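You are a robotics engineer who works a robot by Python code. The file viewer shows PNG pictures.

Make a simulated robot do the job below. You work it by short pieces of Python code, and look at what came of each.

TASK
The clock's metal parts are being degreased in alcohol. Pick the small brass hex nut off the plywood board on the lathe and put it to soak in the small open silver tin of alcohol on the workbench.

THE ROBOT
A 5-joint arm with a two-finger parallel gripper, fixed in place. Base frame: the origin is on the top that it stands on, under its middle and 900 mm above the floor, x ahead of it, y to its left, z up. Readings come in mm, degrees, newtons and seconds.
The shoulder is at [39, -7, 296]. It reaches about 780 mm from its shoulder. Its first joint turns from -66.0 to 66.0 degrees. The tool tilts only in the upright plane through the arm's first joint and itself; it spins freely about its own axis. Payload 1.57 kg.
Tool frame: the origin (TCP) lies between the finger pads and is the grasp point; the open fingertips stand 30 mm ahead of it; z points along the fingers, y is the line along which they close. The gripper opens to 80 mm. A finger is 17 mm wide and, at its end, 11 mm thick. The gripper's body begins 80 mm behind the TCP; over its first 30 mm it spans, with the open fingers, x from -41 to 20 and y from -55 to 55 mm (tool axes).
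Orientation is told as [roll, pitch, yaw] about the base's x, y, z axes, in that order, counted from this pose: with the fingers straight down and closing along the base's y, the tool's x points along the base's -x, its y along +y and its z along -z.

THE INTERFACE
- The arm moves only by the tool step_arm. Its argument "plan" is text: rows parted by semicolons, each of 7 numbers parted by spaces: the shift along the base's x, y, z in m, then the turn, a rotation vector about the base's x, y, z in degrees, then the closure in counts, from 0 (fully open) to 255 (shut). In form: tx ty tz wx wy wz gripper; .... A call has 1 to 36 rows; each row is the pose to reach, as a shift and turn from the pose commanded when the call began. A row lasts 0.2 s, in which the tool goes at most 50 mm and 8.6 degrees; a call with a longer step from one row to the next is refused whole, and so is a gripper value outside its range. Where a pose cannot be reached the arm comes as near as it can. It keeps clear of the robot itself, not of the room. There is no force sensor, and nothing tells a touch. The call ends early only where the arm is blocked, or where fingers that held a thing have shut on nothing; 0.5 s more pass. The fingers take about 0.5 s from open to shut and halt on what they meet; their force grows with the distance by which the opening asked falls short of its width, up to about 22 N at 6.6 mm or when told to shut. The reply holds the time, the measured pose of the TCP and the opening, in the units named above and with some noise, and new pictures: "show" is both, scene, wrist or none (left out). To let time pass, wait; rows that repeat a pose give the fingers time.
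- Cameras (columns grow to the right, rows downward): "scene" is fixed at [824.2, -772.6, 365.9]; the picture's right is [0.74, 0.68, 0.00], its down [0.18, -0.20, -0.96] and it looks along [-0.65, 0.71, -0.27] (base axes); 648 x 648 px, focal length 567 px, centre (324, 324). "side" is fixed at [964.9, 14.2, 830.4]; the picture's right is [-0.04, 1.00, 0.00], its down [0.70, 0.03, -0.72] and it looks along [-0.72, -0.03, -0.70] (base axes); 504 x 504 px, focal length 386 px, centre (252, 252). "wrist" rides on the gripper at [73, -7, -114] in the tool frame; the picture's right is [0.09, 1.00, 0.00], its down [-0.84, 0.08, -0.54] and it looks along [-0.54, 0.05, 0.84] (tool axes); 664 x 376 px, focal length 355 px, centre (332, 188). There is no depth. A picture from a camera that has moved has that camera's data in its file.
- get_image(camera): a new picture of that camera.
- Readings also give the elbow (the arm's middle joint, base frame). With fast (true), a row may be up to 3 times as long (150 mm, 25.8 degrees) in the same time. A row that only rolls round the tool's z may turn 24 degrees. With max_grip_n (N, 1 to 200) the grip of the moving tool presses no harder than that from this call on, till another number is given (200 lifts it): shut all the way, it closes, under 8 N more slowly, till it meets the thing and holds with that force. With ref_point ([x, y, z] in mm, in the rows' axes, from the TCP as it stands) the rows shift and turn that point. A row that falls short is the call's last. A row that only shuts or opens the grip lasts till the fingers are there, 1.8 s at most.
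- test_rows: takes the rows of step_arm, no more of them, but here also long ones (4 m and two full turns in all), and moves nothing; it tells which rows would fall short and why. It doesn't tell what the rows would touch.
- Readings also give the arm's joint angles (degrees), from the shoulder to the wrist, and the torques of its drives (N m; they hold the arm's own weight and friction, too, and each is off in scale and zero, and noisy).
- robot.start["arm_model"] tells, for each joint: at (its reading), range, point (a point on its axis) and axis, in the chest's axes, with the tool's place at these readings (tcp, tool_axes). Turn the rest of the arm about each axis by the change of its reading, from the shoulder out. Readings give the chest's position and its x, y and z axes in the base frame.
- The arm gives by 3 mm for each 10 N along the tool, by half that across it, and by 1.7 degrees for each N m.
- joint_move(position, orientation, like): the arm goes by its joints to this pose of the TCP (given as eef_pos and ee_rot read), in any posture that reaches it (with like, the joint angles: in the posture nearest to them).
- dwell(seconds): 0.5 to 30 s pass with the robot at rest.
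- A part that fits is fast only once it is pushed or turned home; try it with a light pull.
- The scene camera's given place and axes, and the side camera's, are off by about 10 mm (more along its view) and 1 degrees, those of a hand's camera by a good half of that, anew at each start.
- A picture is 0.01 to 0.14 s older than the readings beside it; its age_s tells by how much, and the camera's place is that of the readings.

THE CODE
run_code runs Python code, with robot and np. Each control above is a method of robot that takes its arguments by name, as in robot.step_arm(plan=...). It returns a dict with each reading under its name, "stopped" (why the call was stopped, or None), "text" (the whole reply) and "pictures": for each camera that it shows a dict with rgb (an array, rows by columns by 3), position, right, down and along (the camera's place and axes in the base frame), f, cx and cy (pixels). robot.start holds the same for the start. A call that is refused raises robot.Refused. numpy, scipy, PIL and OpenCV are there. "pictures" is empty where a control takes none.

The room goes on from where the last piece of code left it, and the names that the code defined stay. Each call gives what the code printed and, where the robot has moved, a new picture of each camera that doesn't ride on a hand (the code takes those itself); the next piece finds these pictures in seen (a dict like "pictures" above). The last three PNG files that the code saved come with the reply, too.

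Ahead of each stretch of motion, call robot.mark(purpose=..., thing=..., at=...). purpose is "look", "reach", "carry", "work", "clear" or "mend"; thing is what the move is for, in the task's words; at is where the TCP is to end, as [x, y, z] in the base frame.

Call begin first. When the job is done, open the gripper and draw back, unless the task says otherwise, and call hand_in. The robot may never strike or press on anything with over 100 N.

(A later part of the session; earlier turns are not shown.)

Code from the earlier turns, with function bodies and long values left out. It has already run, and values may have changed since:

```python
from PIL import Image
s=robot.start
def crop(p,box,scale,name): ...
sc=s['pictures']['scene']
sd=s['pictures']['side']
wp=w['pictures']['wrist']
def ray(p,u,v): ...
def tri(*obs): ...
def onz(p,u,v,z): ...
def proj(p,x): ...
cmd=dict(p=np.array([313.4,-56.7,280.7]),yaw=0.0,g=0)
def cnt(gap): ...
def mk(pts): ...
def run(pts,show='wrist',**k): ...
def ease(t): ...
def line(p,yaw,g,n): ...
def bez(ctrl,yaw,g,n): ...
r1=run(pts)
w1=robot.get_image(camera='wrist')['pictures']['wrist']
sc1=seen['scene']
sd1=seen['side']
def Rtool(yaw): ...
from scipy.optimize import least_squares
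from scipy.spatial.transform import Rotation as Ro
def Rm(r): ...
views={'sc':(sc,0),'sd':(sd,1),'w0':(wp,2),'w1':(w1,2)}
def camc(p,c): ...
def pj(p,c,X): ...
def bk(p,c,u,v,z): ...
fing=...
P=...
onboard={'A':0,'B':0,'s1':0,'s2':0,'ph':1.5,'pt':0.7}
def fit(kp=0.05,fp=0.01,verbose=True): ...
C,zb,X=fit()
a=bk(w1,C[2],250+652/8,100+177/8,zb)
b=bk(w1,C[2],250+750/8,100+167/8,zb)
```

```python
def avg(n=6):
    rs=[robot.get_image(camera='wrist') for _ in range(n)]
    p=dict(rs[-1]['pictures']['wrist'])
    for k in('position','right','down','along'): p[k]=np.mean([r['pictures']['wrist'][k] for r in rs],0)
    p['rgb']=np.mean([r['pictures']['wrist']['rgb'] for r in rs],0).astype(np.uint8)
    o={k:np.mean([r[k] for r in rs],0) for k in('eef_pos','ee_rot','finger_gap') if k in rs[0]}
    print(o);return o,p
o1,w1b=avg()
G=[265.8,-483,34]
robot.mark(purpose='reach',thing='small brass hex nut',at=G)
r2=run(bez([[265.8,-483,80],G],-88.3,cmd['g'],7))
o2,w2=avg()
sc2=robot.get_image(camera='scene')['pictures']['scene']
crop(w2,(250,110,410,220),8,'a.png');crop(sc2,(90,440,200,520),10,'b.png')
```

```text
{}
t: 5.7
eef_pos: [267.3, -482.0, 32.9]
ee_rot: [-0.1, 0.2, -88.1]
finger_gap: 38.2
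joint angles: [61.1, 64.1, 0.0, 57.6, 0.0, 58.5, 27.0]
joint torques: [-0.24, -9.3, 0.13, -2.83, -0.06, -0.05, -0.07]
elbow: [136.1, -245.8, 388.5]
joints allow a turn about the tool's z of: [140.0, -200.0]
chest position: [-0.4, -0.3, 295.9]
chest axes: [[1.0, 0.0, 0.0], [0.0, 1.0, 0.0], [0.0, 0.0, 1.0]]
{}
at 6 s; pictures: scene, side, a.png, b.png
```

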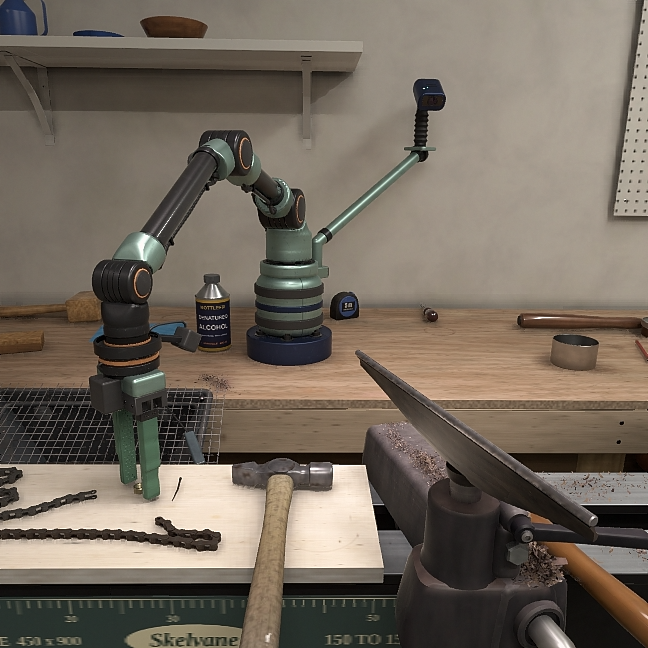

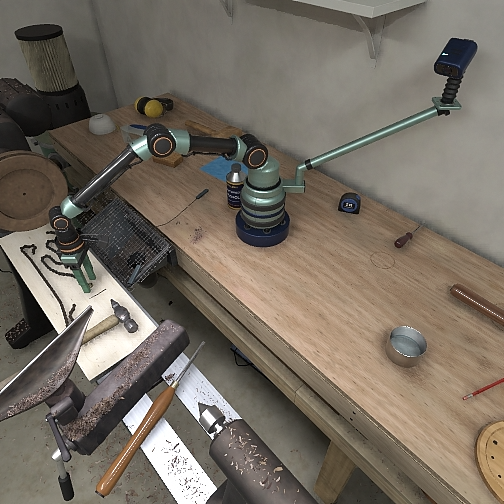

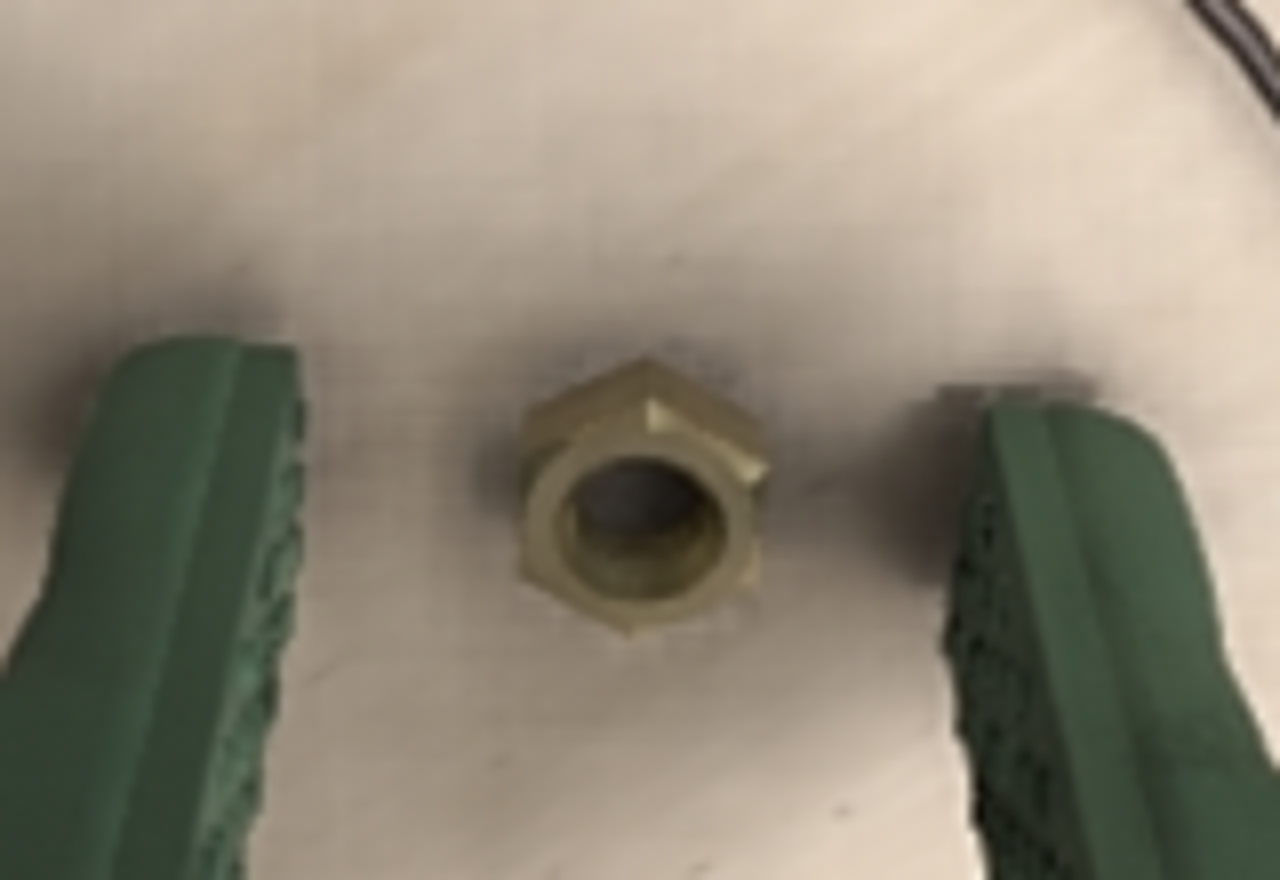

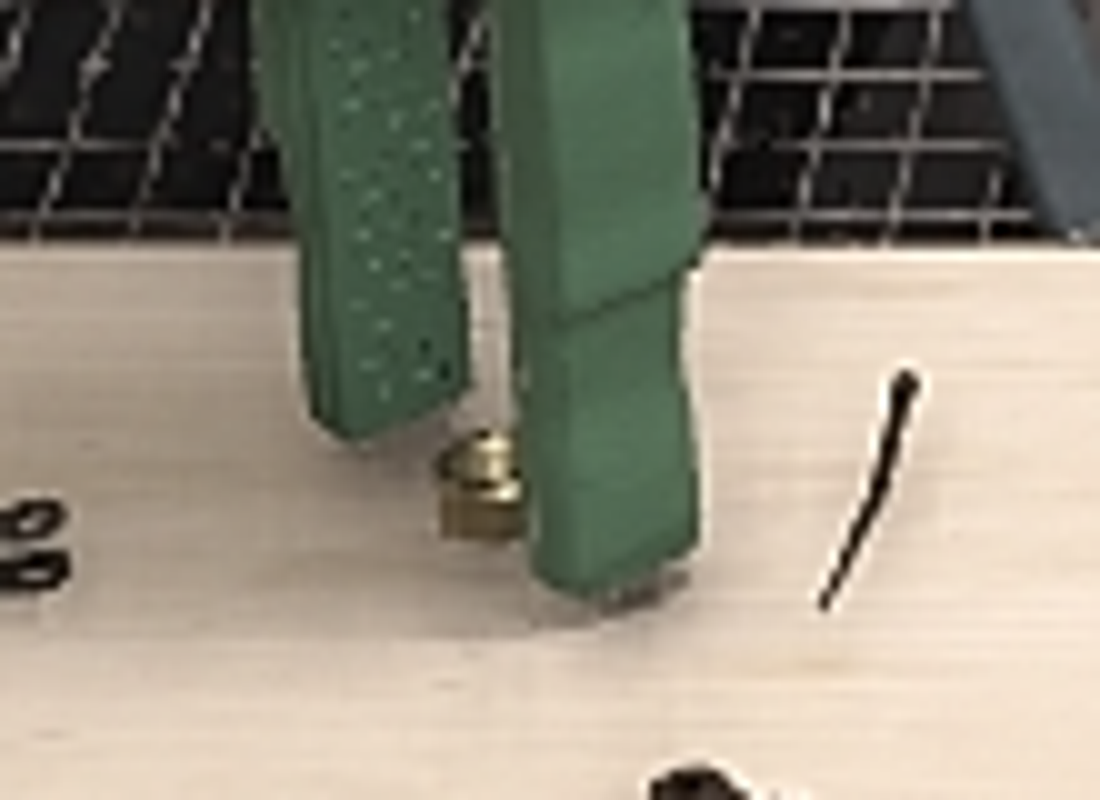

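```python
views['w2']=(w2,2);views['w1']=(w1b,2)
P['nut']['w2']=(250+641/8,110+527/8)
fing+= [(r2,'sc',-1,-1,90+357/10,440+443/10),(r2,'sc',1,-1,90+470/10,440+392/10),(r2,'sc',-1,1,90+537/10,440+578/10)]
C,zb,X=fit()
print(w2['position'],w1b['position'],wp['position'])
```

```text
cost 24.655531656676043 n 65
[[ 3.69  -2.556  3.351  0.245 -0.699 -1.3   -0.001  0.005]
 [-2.238 -0.994 -1.091  0.003 -0.347  0.059 -0.001 -0.   ]
 [-1.426 -8.796 -3.906  0.429  0.534 -0.027 -0.02  -0.001]]
board 0.04233516496007048 0.7584426197129327 hw 8.018680083029304
A [ 549.8 -386.    -0.1] [1.4 1.7 0.9]
B [ 411.2 -247.2   -0.1] [1.2 1.3 0.8]
s1 [ 494.1 -387.3    0.1] [1.2 1.5 0.9]
s2 [ 500.7 -366.8    0.1] [1.3 1.6 0.9]
ph [ 276.4 -435.8    1.5] [0.6 0.6 0.8]
pt [ 311.3 -469.     0.9] [0.7 0.6 0.8]
nut [ 265.4 -482.7    6.5] [0.4 0.5 0.9]
ce [ 337.6 -500.6    6. ] [0.8 0.7 0.9]
chisel [ 438.8 -132.6    5. ] [1.7 1.5 2.9]
tin [448.5 352.4  51.9] [3.9 4.8 3.3]
[ 257.3 -410.4  148.8] [ 223.9 -408.2  219.6] [241.8 -62.9 395.3]
at 6 s; pictures: none, as the robot has not moved
```

```python
G=[265.8,-483,32]
robot.mark(purpose='reach',thing='small brass hex nut',at=G)
r3=run([(G,-88.3,cnt(28)),(G,-88.3,255)],max_grip_n=15)
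w3=robot.get_image(camera='wrist')['pictures']['wrist']
sc3=robot.get_image(camera='scene')['pictures']['scene']
crop(w3,(250,110,410,220),8,'a.png');crop(sc3,(90,440,200,520),10,'b.png')
```

```text
t: 7.0
eef_pos: [266.2, -482.7, 31.7]
ee_rot: [-0.1, 0.2, -88.1]
finger_gap: 13.9
joint angles: [61.1, 64.4, 0.0, 57.5, 0.0, 58.3, 27.0]
joint torques: [-0.08, -9.06, 0.24, -3.12, -0.07, 0.03, -0.03]
elbow: [134.2, -249.1, 386.1]
joints allow a turn about the tool's z of: [140.0, -200.0]
chest position: [-0.4, -0.3, 295.9]
chest axes: [[1.0, 0.0, 0.0], [0.0, 1.0, 0.0], [0.0, 0.0, 1.0]]
at 7 s; pictures: scene, side, a.png, b.png
```

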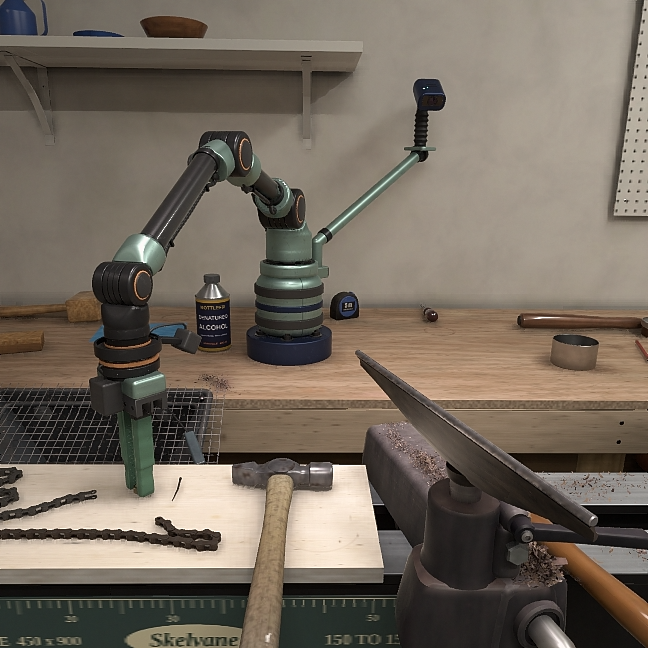

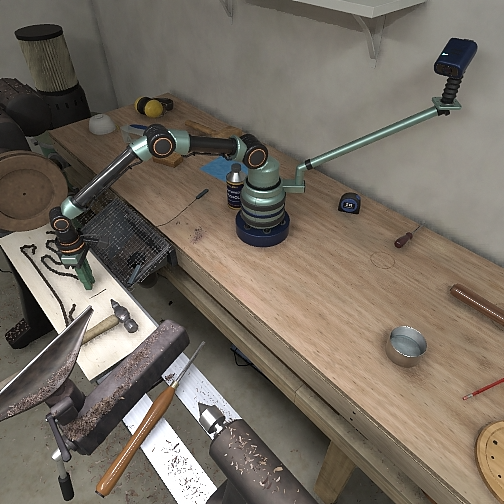

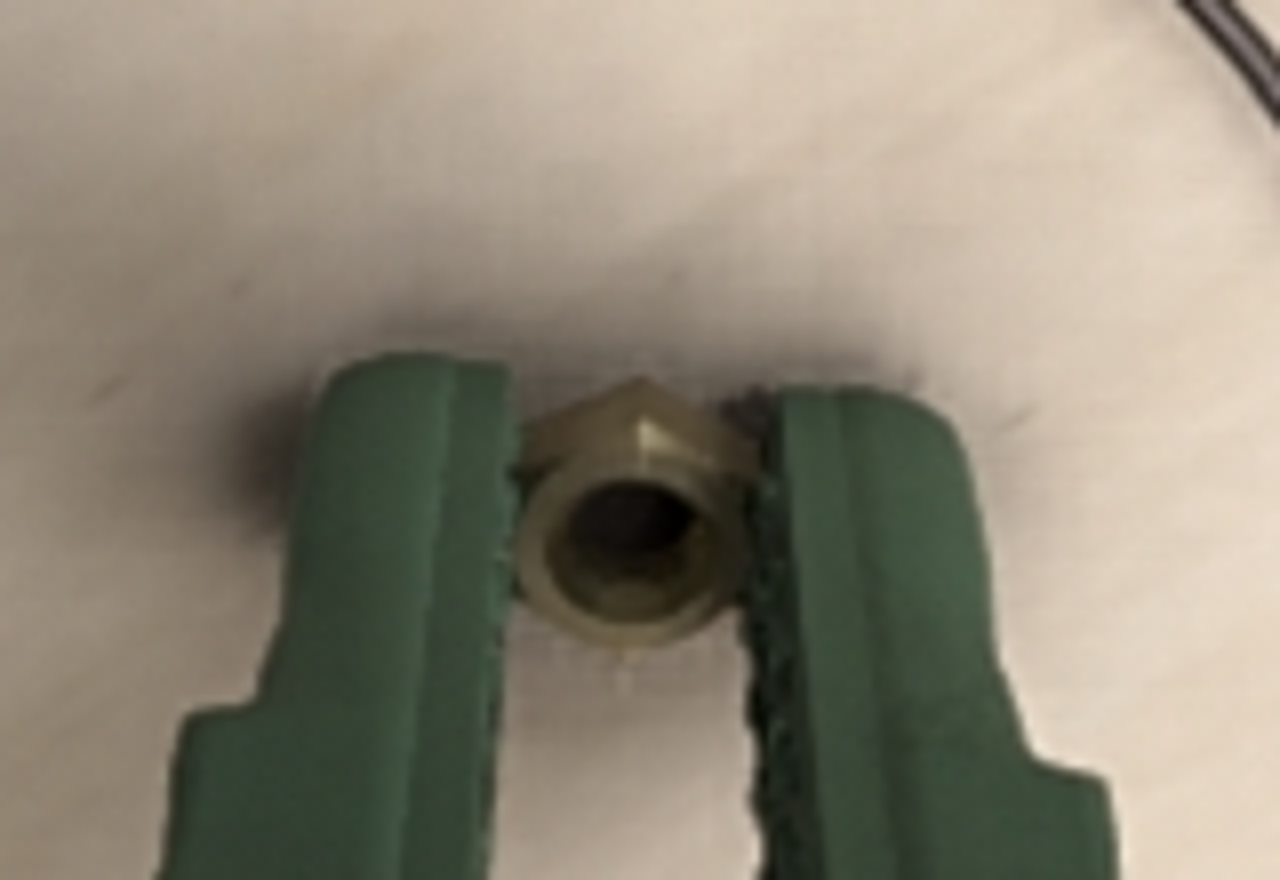

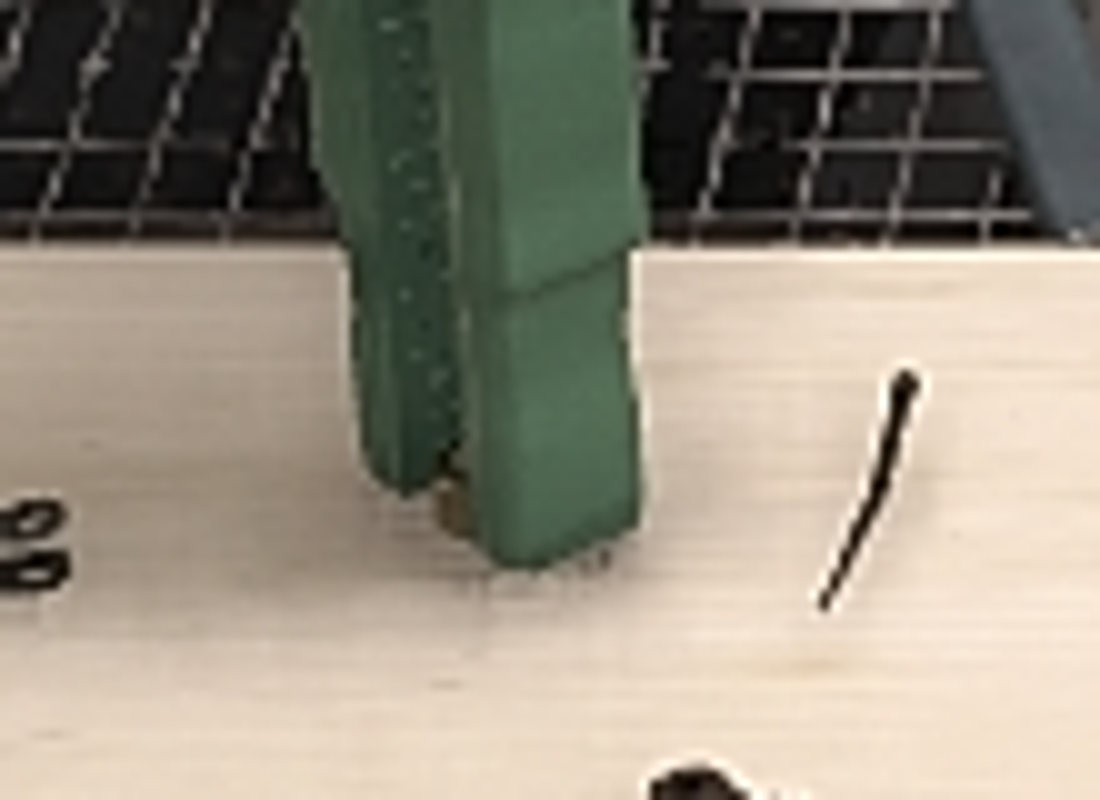

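```python
ease0=ease
def trap(t,a=0.2):
    v=1/(1-a)
    return v*t*t/(2*a) if t<a else (1-v*(1-t)**2/(2*a) if t>1-a else v*(t-a/2))
ease=trap
T=[448,352,120]
pts=bez([[265.8,-483,200],[265.8,-470,260],[370,-50,230],[448,352,250],T],11,255,29)
ease=ease0
Q=np.array([p for p,_,_ in pts])
step=np.linalg.norm(np.diff(Q,axis=0),axis=1).max();clr=np.linalg.norm(Q[:,:2]-[480,-345],axis=1).min()
t=robot.test_rows(plan=mk(pts))['text'];print(step,clr,t);print(Q.round(0)[::2])
if step<49.5 and clr>140 and 'every row is in reach' in t:
    robot.mark(purpose='carry',thing='small brass hex nut',at=T)
    r4=run(pts)
    _,w4=avg(2)
    sc4=robot.get_image(camera='scene')['pictures']['scene'];sd4=robot.get_image(camera='side')['pictures']['side']
    crop(w4,(0,0,664,376),2,'a.png');crop(sc4,(535,290,625,380),10,'b.png');crop(sd4,(372,290,462,380),10,'c.png')
```

```text
43.494461936675656 178.8949655818908 every row is in reach
[[ 266. -483.   36.]
 [ 266. -482.   66.]
 [ 268. -473.  125.]
 [ 280. -418.  185.]
 [ 298. -338.  212.]
 [ 318. -254.  224.]
 [ 337. -169.  229.]
 [ 355.  -84.  230.]
 [ 374.    1.  228.]
 [ 393.   86.  222.]
 [ 411.  170.  212.]
 [ 428.  254.  196.]
 [ 442.  322.  168.]
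 [ 448.  350.  135.]
 [ 448.  352.  120.]]
t: 13.3
eef_pos: [447.1, 351.9, 119.5]
ee_rot: [0.1, -0.2, 10.8]
finger_gap: 13.7
joint angles: [-38.2, 59.3, 0.0, 49.0, 0.0, 71.5, 27.3]
joint torques: [-0.14, -8.81, 0.08, -3.63, -0.08, 0.09, 0.0]
elbow: [213.3, 170.7, 407.1]
joints allow a turn about the tool's z of: [140.0, -200.0]
chest position: [-0.4, -0.3, 295.9]
chest axes: [[1.0, 0.0, 0.0], [0.0, 1.0, 0.0], [0.0, 0.0, 1.0]]
{}
at 13 s; pictures: scene, side, a.png, b.png, c.png
```

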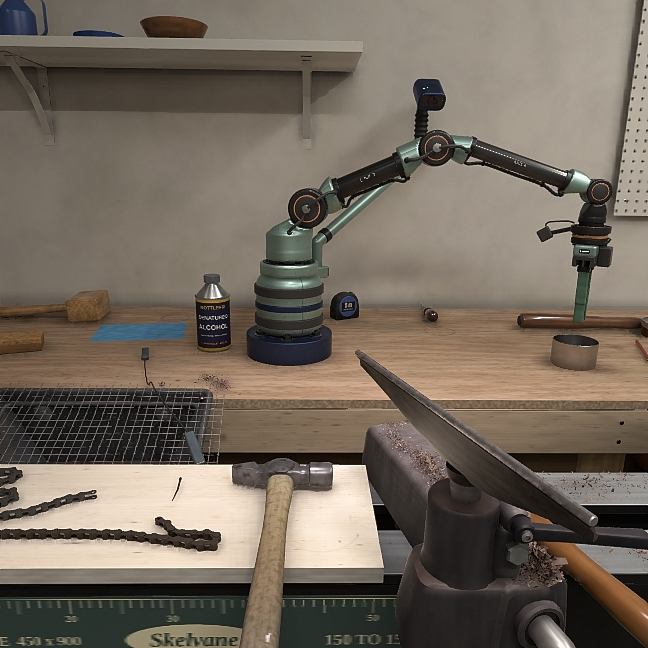

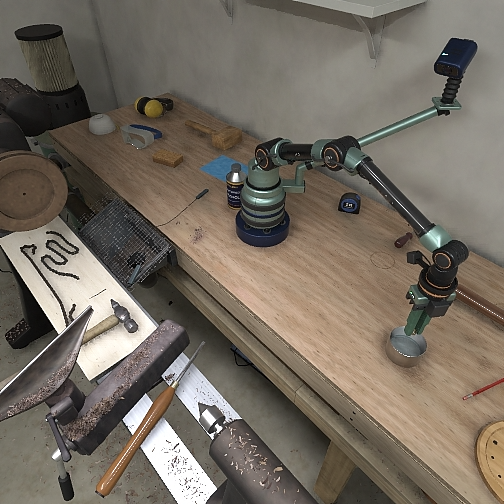

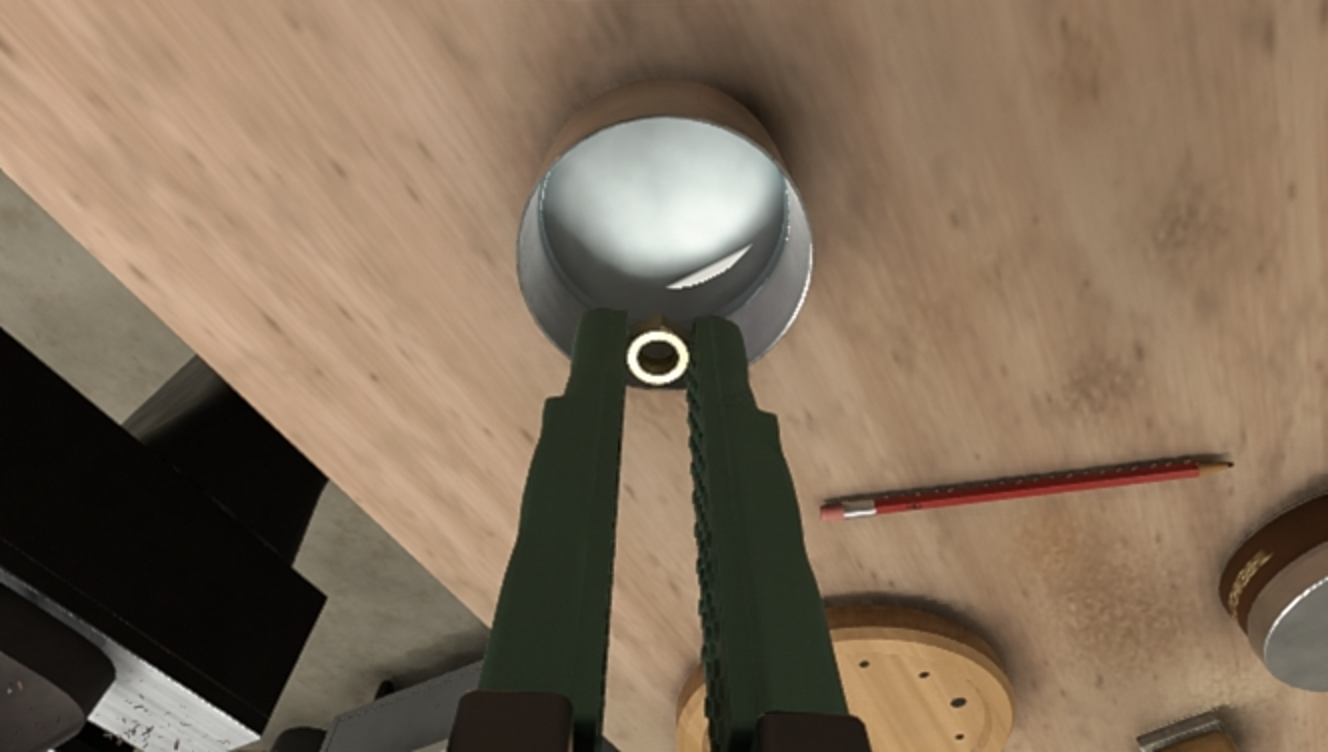

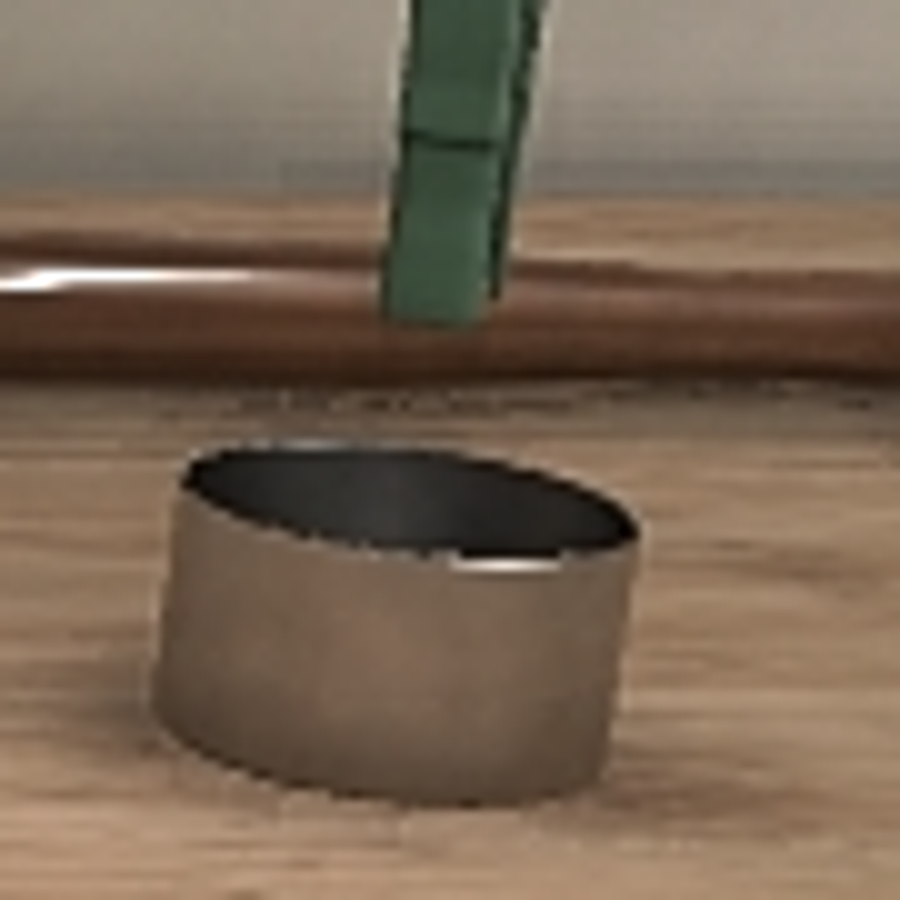

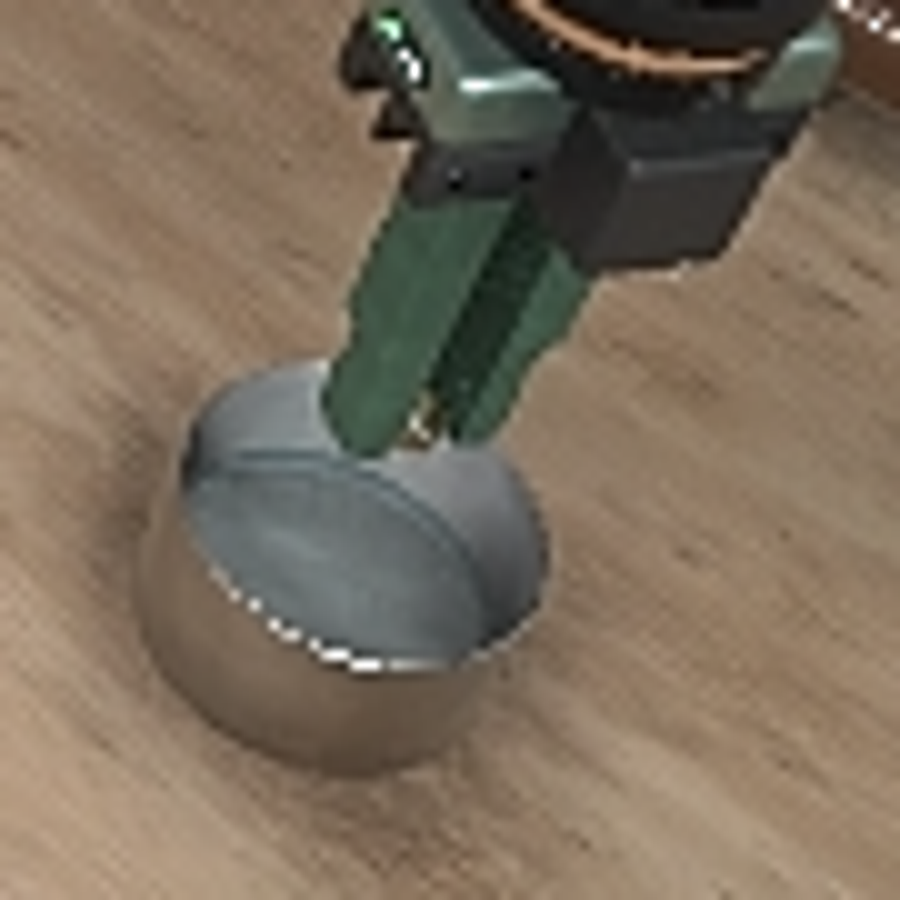

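```python
def circ(pp):
    pp=np.array(pp)[:,:2];A=np.c_[2*pp,np.ones(len(pp))];x=np.linalg.lstsq(A,(pp**2).sum(1),rcond=None)[0]
    r=np.sqrt(x[2]+x[:2]@x[:2]);return x[:2].round(1),round(r,1),np.abs(np.linalg.norm(pp-x[:2],axis=1)-r).max().round(1)
rim=[(665,116),(517,255),(813,255),(655,389),(570,360),(752,364),(545,176),(785,172)]
for z in (46,50,54): print(z,circ([bk(w4,C[2],u/2,v/2,z) for u,v in rim]))
print('foot',[bk(w4,C[2],u/2,v/2,0).round(1) for u,v in [(668,81),(600,97),(735,100)]])
crop(w4,(240,30,430,205),6,'a.png')
from PIL import ImageDraw
c0,rr,_=circ([bk(w4,C[2],u/2,v/2,50) for u,v in rim])
im=Image.fromarray(sd['rgb']).crop((372,312,442,382)).resize((840,840),Image.BICUBIC);d=ImageDraw.Draw(im)
for z,col in[(50,'red'),(25,'yellow'),(0,'blue')]:
    for a in np.linspace(0,6.28,60):
        u,v=(pj(sd,C[1],[c0[0]+rr*np.cos(a),c0[1]+rr*np.sin(a),z])-[372,312])*12;d.ellipse([u-2,v-2,u+2,v+2],fill=col)
im.save('b.png')
```

```text
46 (array([448.8, 353.2]), np.float64(42.0), np.float64(0.4))
50 (array([447.1, 352.6]), np.float64(41.1), np.float64(0.4))
54 (array([445.4, 352.1]), np.float64(40.2), np.float64(0.4))
foot [array([407.8, 342.4,   0. ]), array([418.3, 323.4,   0. ]), array([407.3, 364.2,   0. ])]
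at 13 s; pictures: a.png, b.png
```

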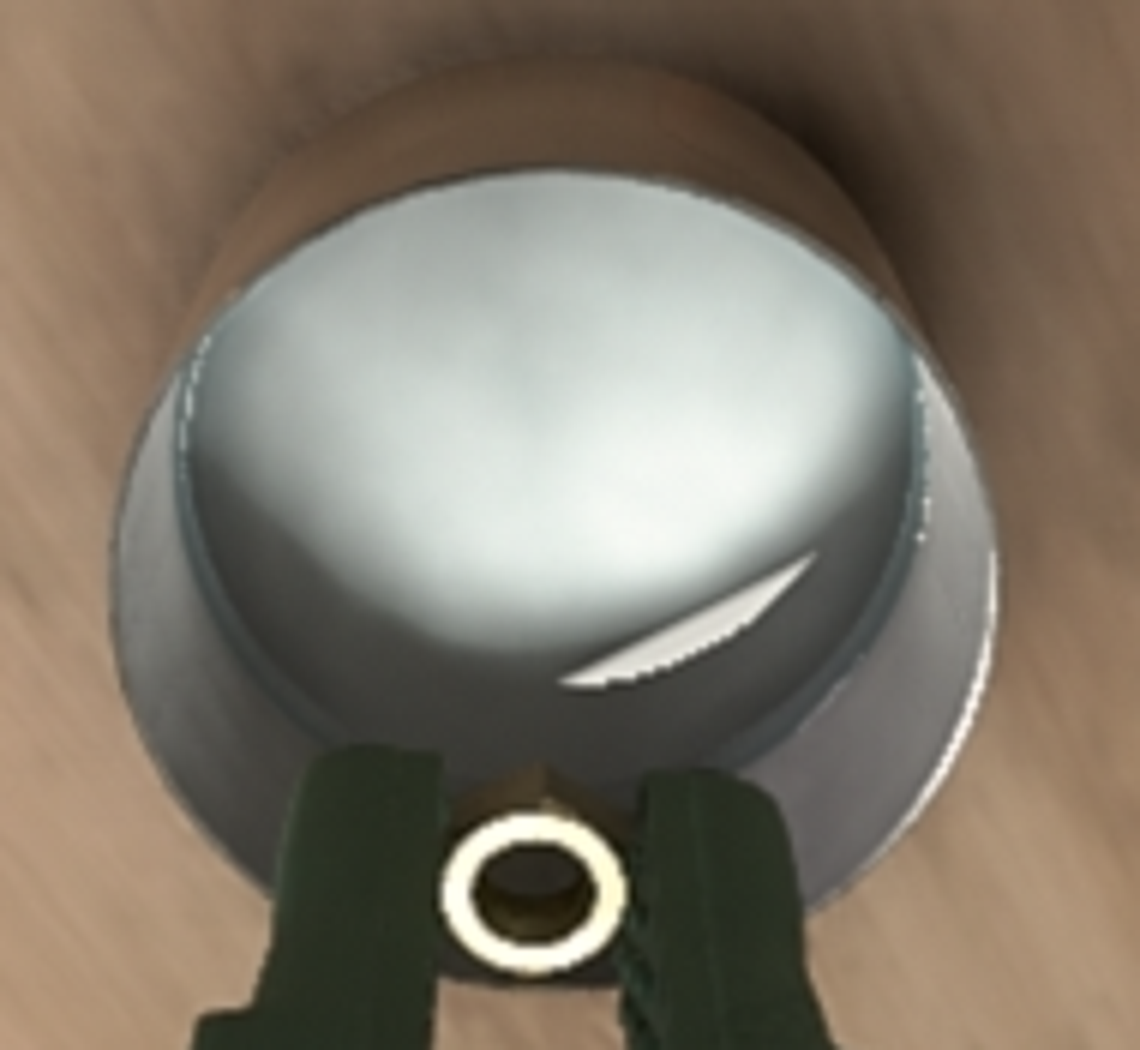

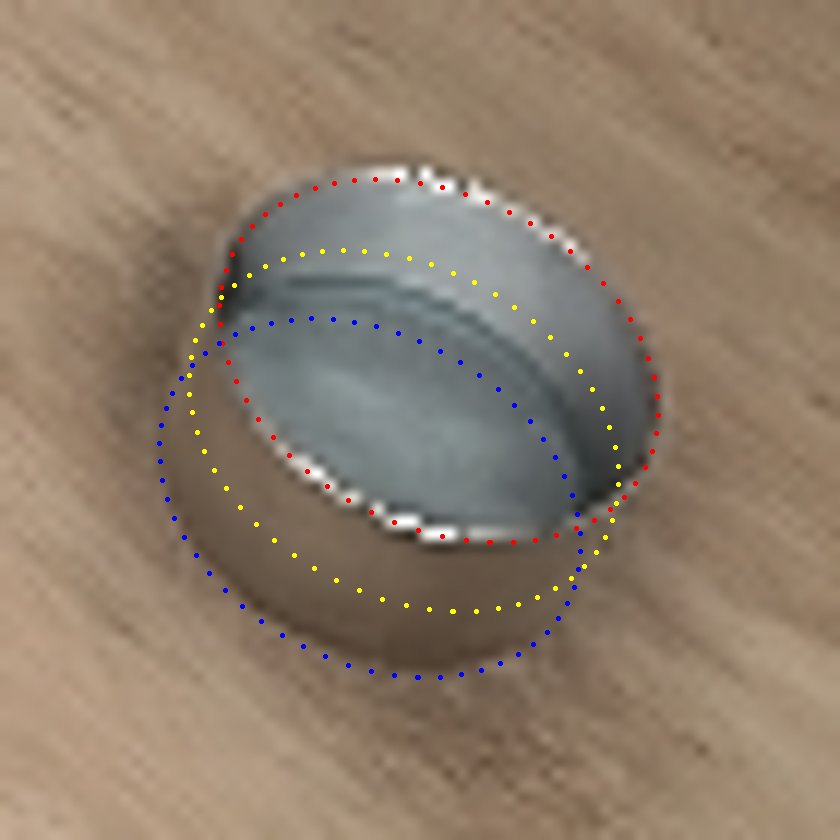

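```python
D=[447.5,352.6,46]
robot.mark(purpose='carry',thing='small brass hex nut',at=D)
r5=run(line(D,11,255,6))
w5=r5['pictures']['wrist'];crop(w5,(180,40,480,300),3,'a.png')
if r5['stopped'] is None and np.linalg.norm(np.array(r5['eef_pos'])-D)<4:
    robot.mark(purpose='clear',thing='small brass hex nut',at=D)
    r6=run([(D,11,cnt(26))])
    w6=robot.get_image(camera='wrist')['pictures']['wrist'];crop(w6,(180,40,480,300),3,'b.png')
```

```text
t: 15.0
eef_pos: [446.5, 352.6, 44.1]
ee_rot: [0.1, -0.2, 10.7]
finger_gap: 13.7
joint angles: [-38.2, 67.6, 0.0, 48.6, 0.0, 63.6, 27.4]
joint torques: [-0.53, -9.75, 0.14, -3.0, -0.07, -0.06, -0.01]
elbow: [225.5, 179.5, 370.3]
joints allow a turn about the tool's z of: [140.0, -200.0]
chest position: [-0.4, -0.3, 295.9]
chest axes: [[1.0, 0.0, 0.0], [0.0, 1.0, 0.0], [0.0, 0.0, 1.0]]
t: 15.5
eef_pos: [446.4, 352.8, 44.2]
ee_rot: [0.1, -0.2, 10.7]
finger_gap: 25.8
joint angles: [-38.3, 67.6, 0.0, 48.6, 0.0, 63.6, 27.4]
joint torques: [-0.14, -9.32, 0.21, -3.29, -0.06, 0.02, -0.03]
elbow: [225.5, 179.5, 370.3]
joints allow a turn about the tool's z of: [140.0, -200.0]
chest position: [-0.4, -0.3, 295.9]
chest axes: [[1.0, 0.0, 0.0], [0.0, 1.0, 0.0], [0.0, 0.0, 1.0]]
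at 16 s; pictures: scene, side, a.png, b.png
```

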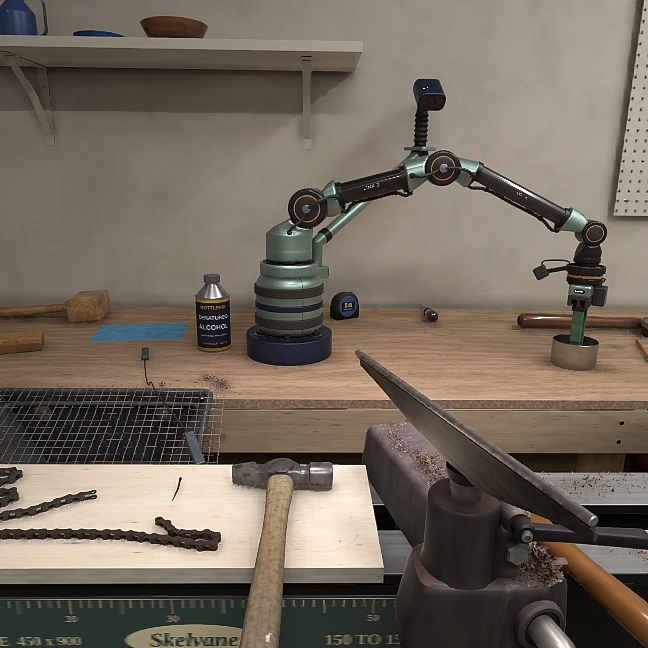

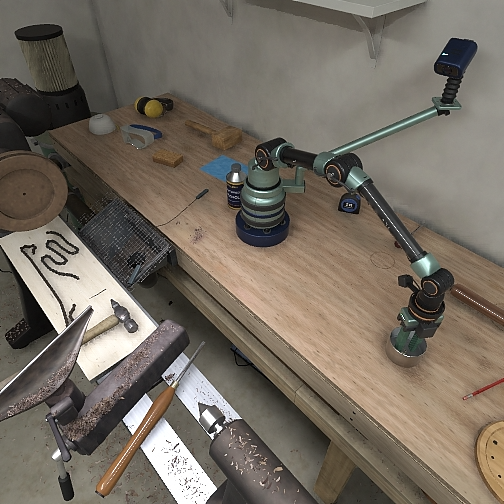

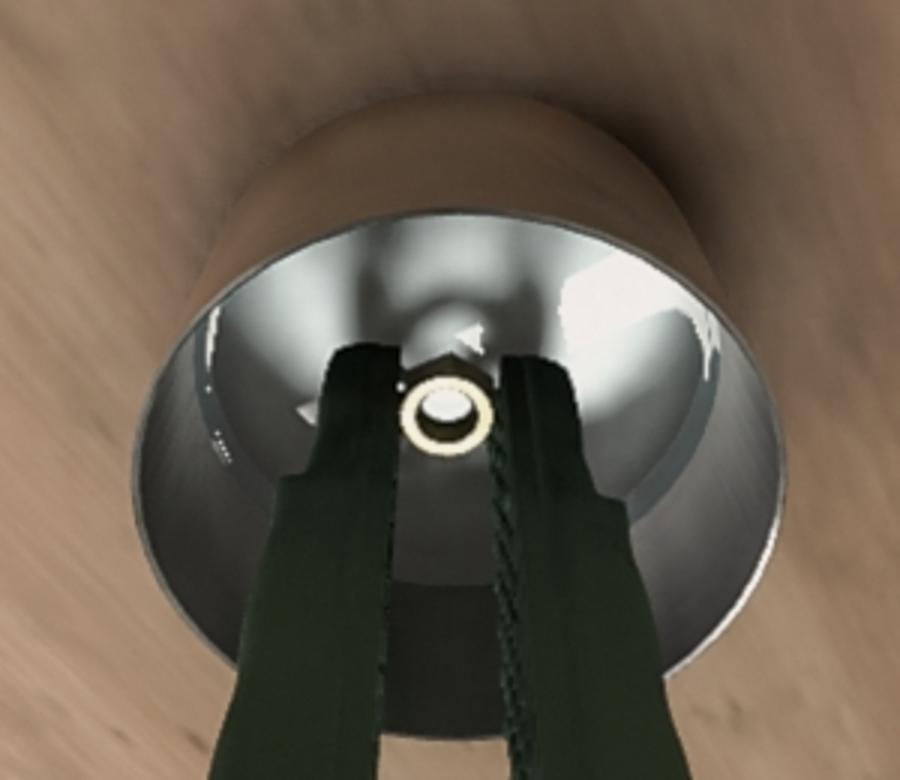

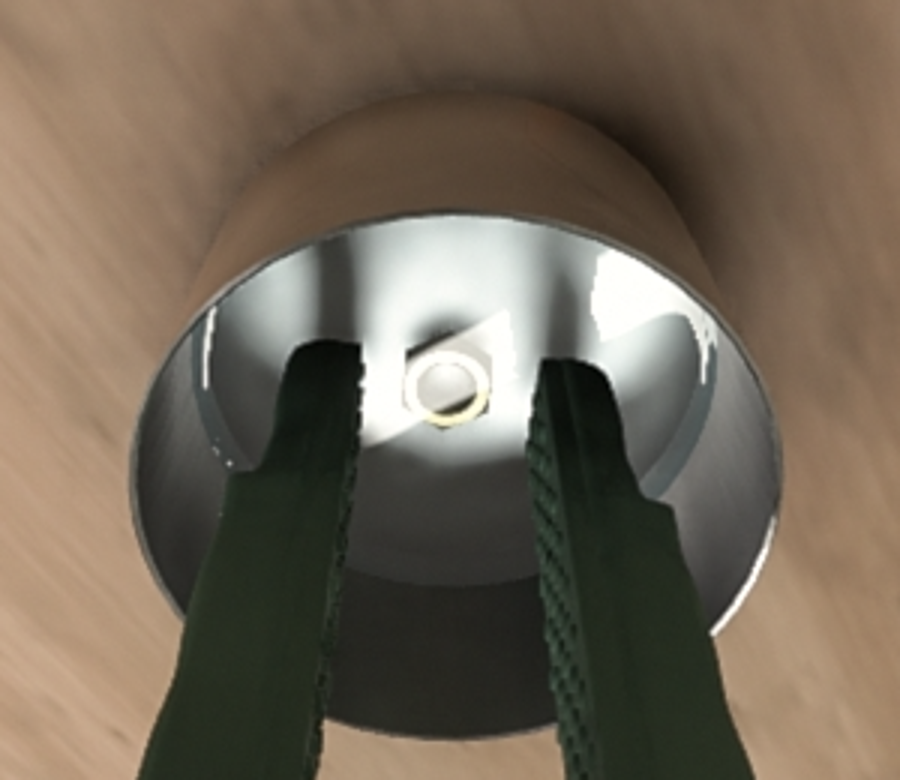

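```python
U=[447.5,352.6,200]
robot.mark(purpose='clear',thing='small open silver tin of alcohol',at=U)
g0=cmd['g']
pts=[(p,y,int(round(g0*np.clip((200-p[2])/85,0,1)))) for p,y,g in line(U,11,g0,7)]
r7=run(pts)
w7=robot.get_image(camera='wrist')['pictures']['wrist'];crop(w7,(240,0,430,170),5,'a.png')
sd7=robot.get_image(camera='side')['pictures']['side'];crop(sd7,(372,312,442,382),12,'b.png')
```

```text
t: 17.4
eef_pos: [446.8, 352.3, 199.5]
ee_rot: [0.1, -0.2, 10.7]
finger_gap: 79.4
joint angles: [-38.4, 54.9, 0.0, 41.4, 0.0, 83.5, 27.5]
joint torques: [-0.18, -8.55, 0.29, -3.54, -0.06, 0.0, -0.03]
elbow: [207.3, 162.9, 425.7]
joints allow a turn about the tool's z of: [140.0, -200.0]
chest position: [-0.4, -0.3, 295.9]
chest axes: [[1.0, 0.0, 0.0], [0.0, 1.0, 0.0], [0.0, 0.0, 1.0]]
at 17 s; pictures: scene, side, a.png, b.png
```

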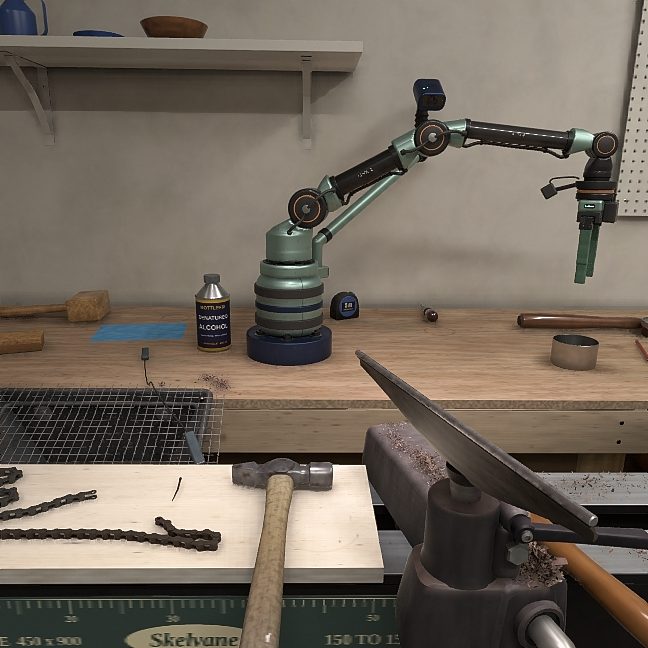

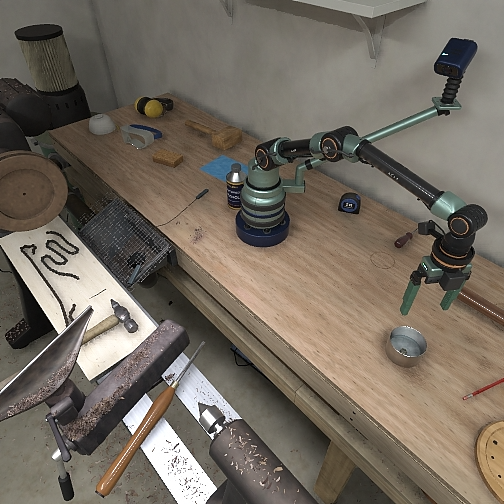

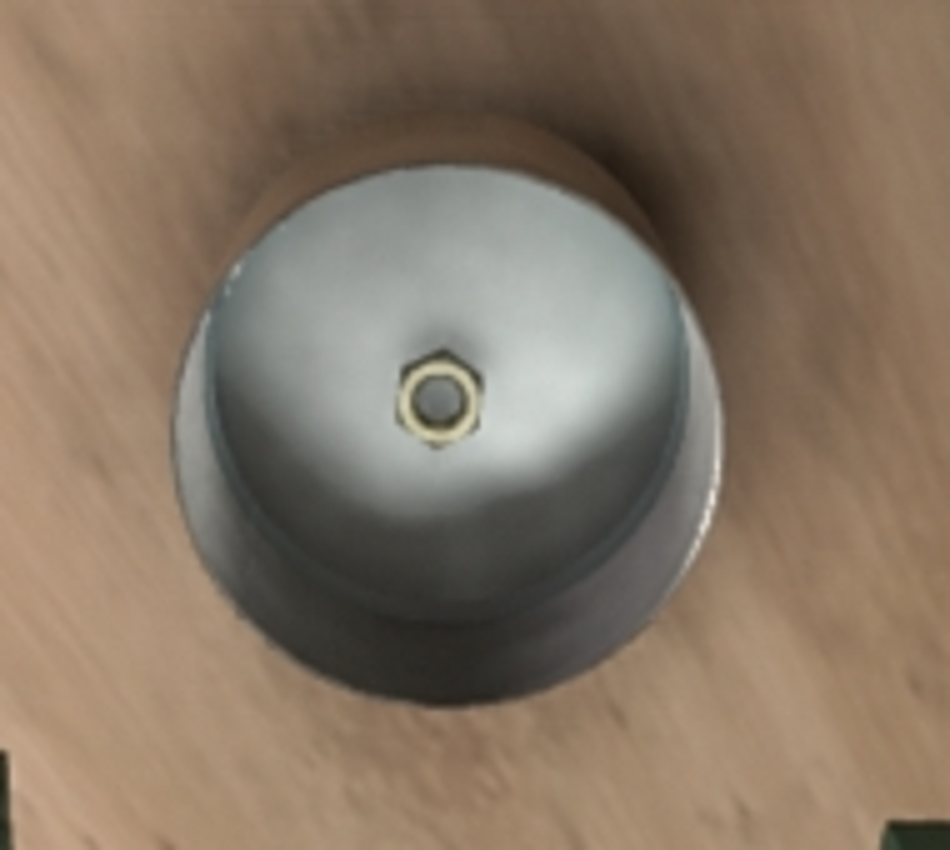

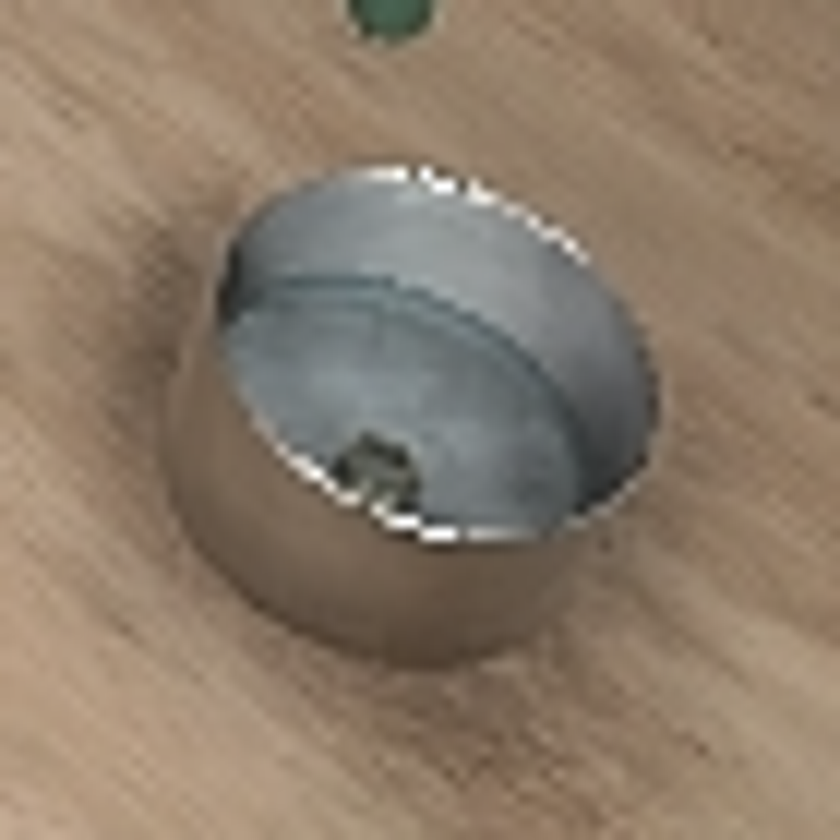

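Request:
hand_in()

```text
Handed in.
```

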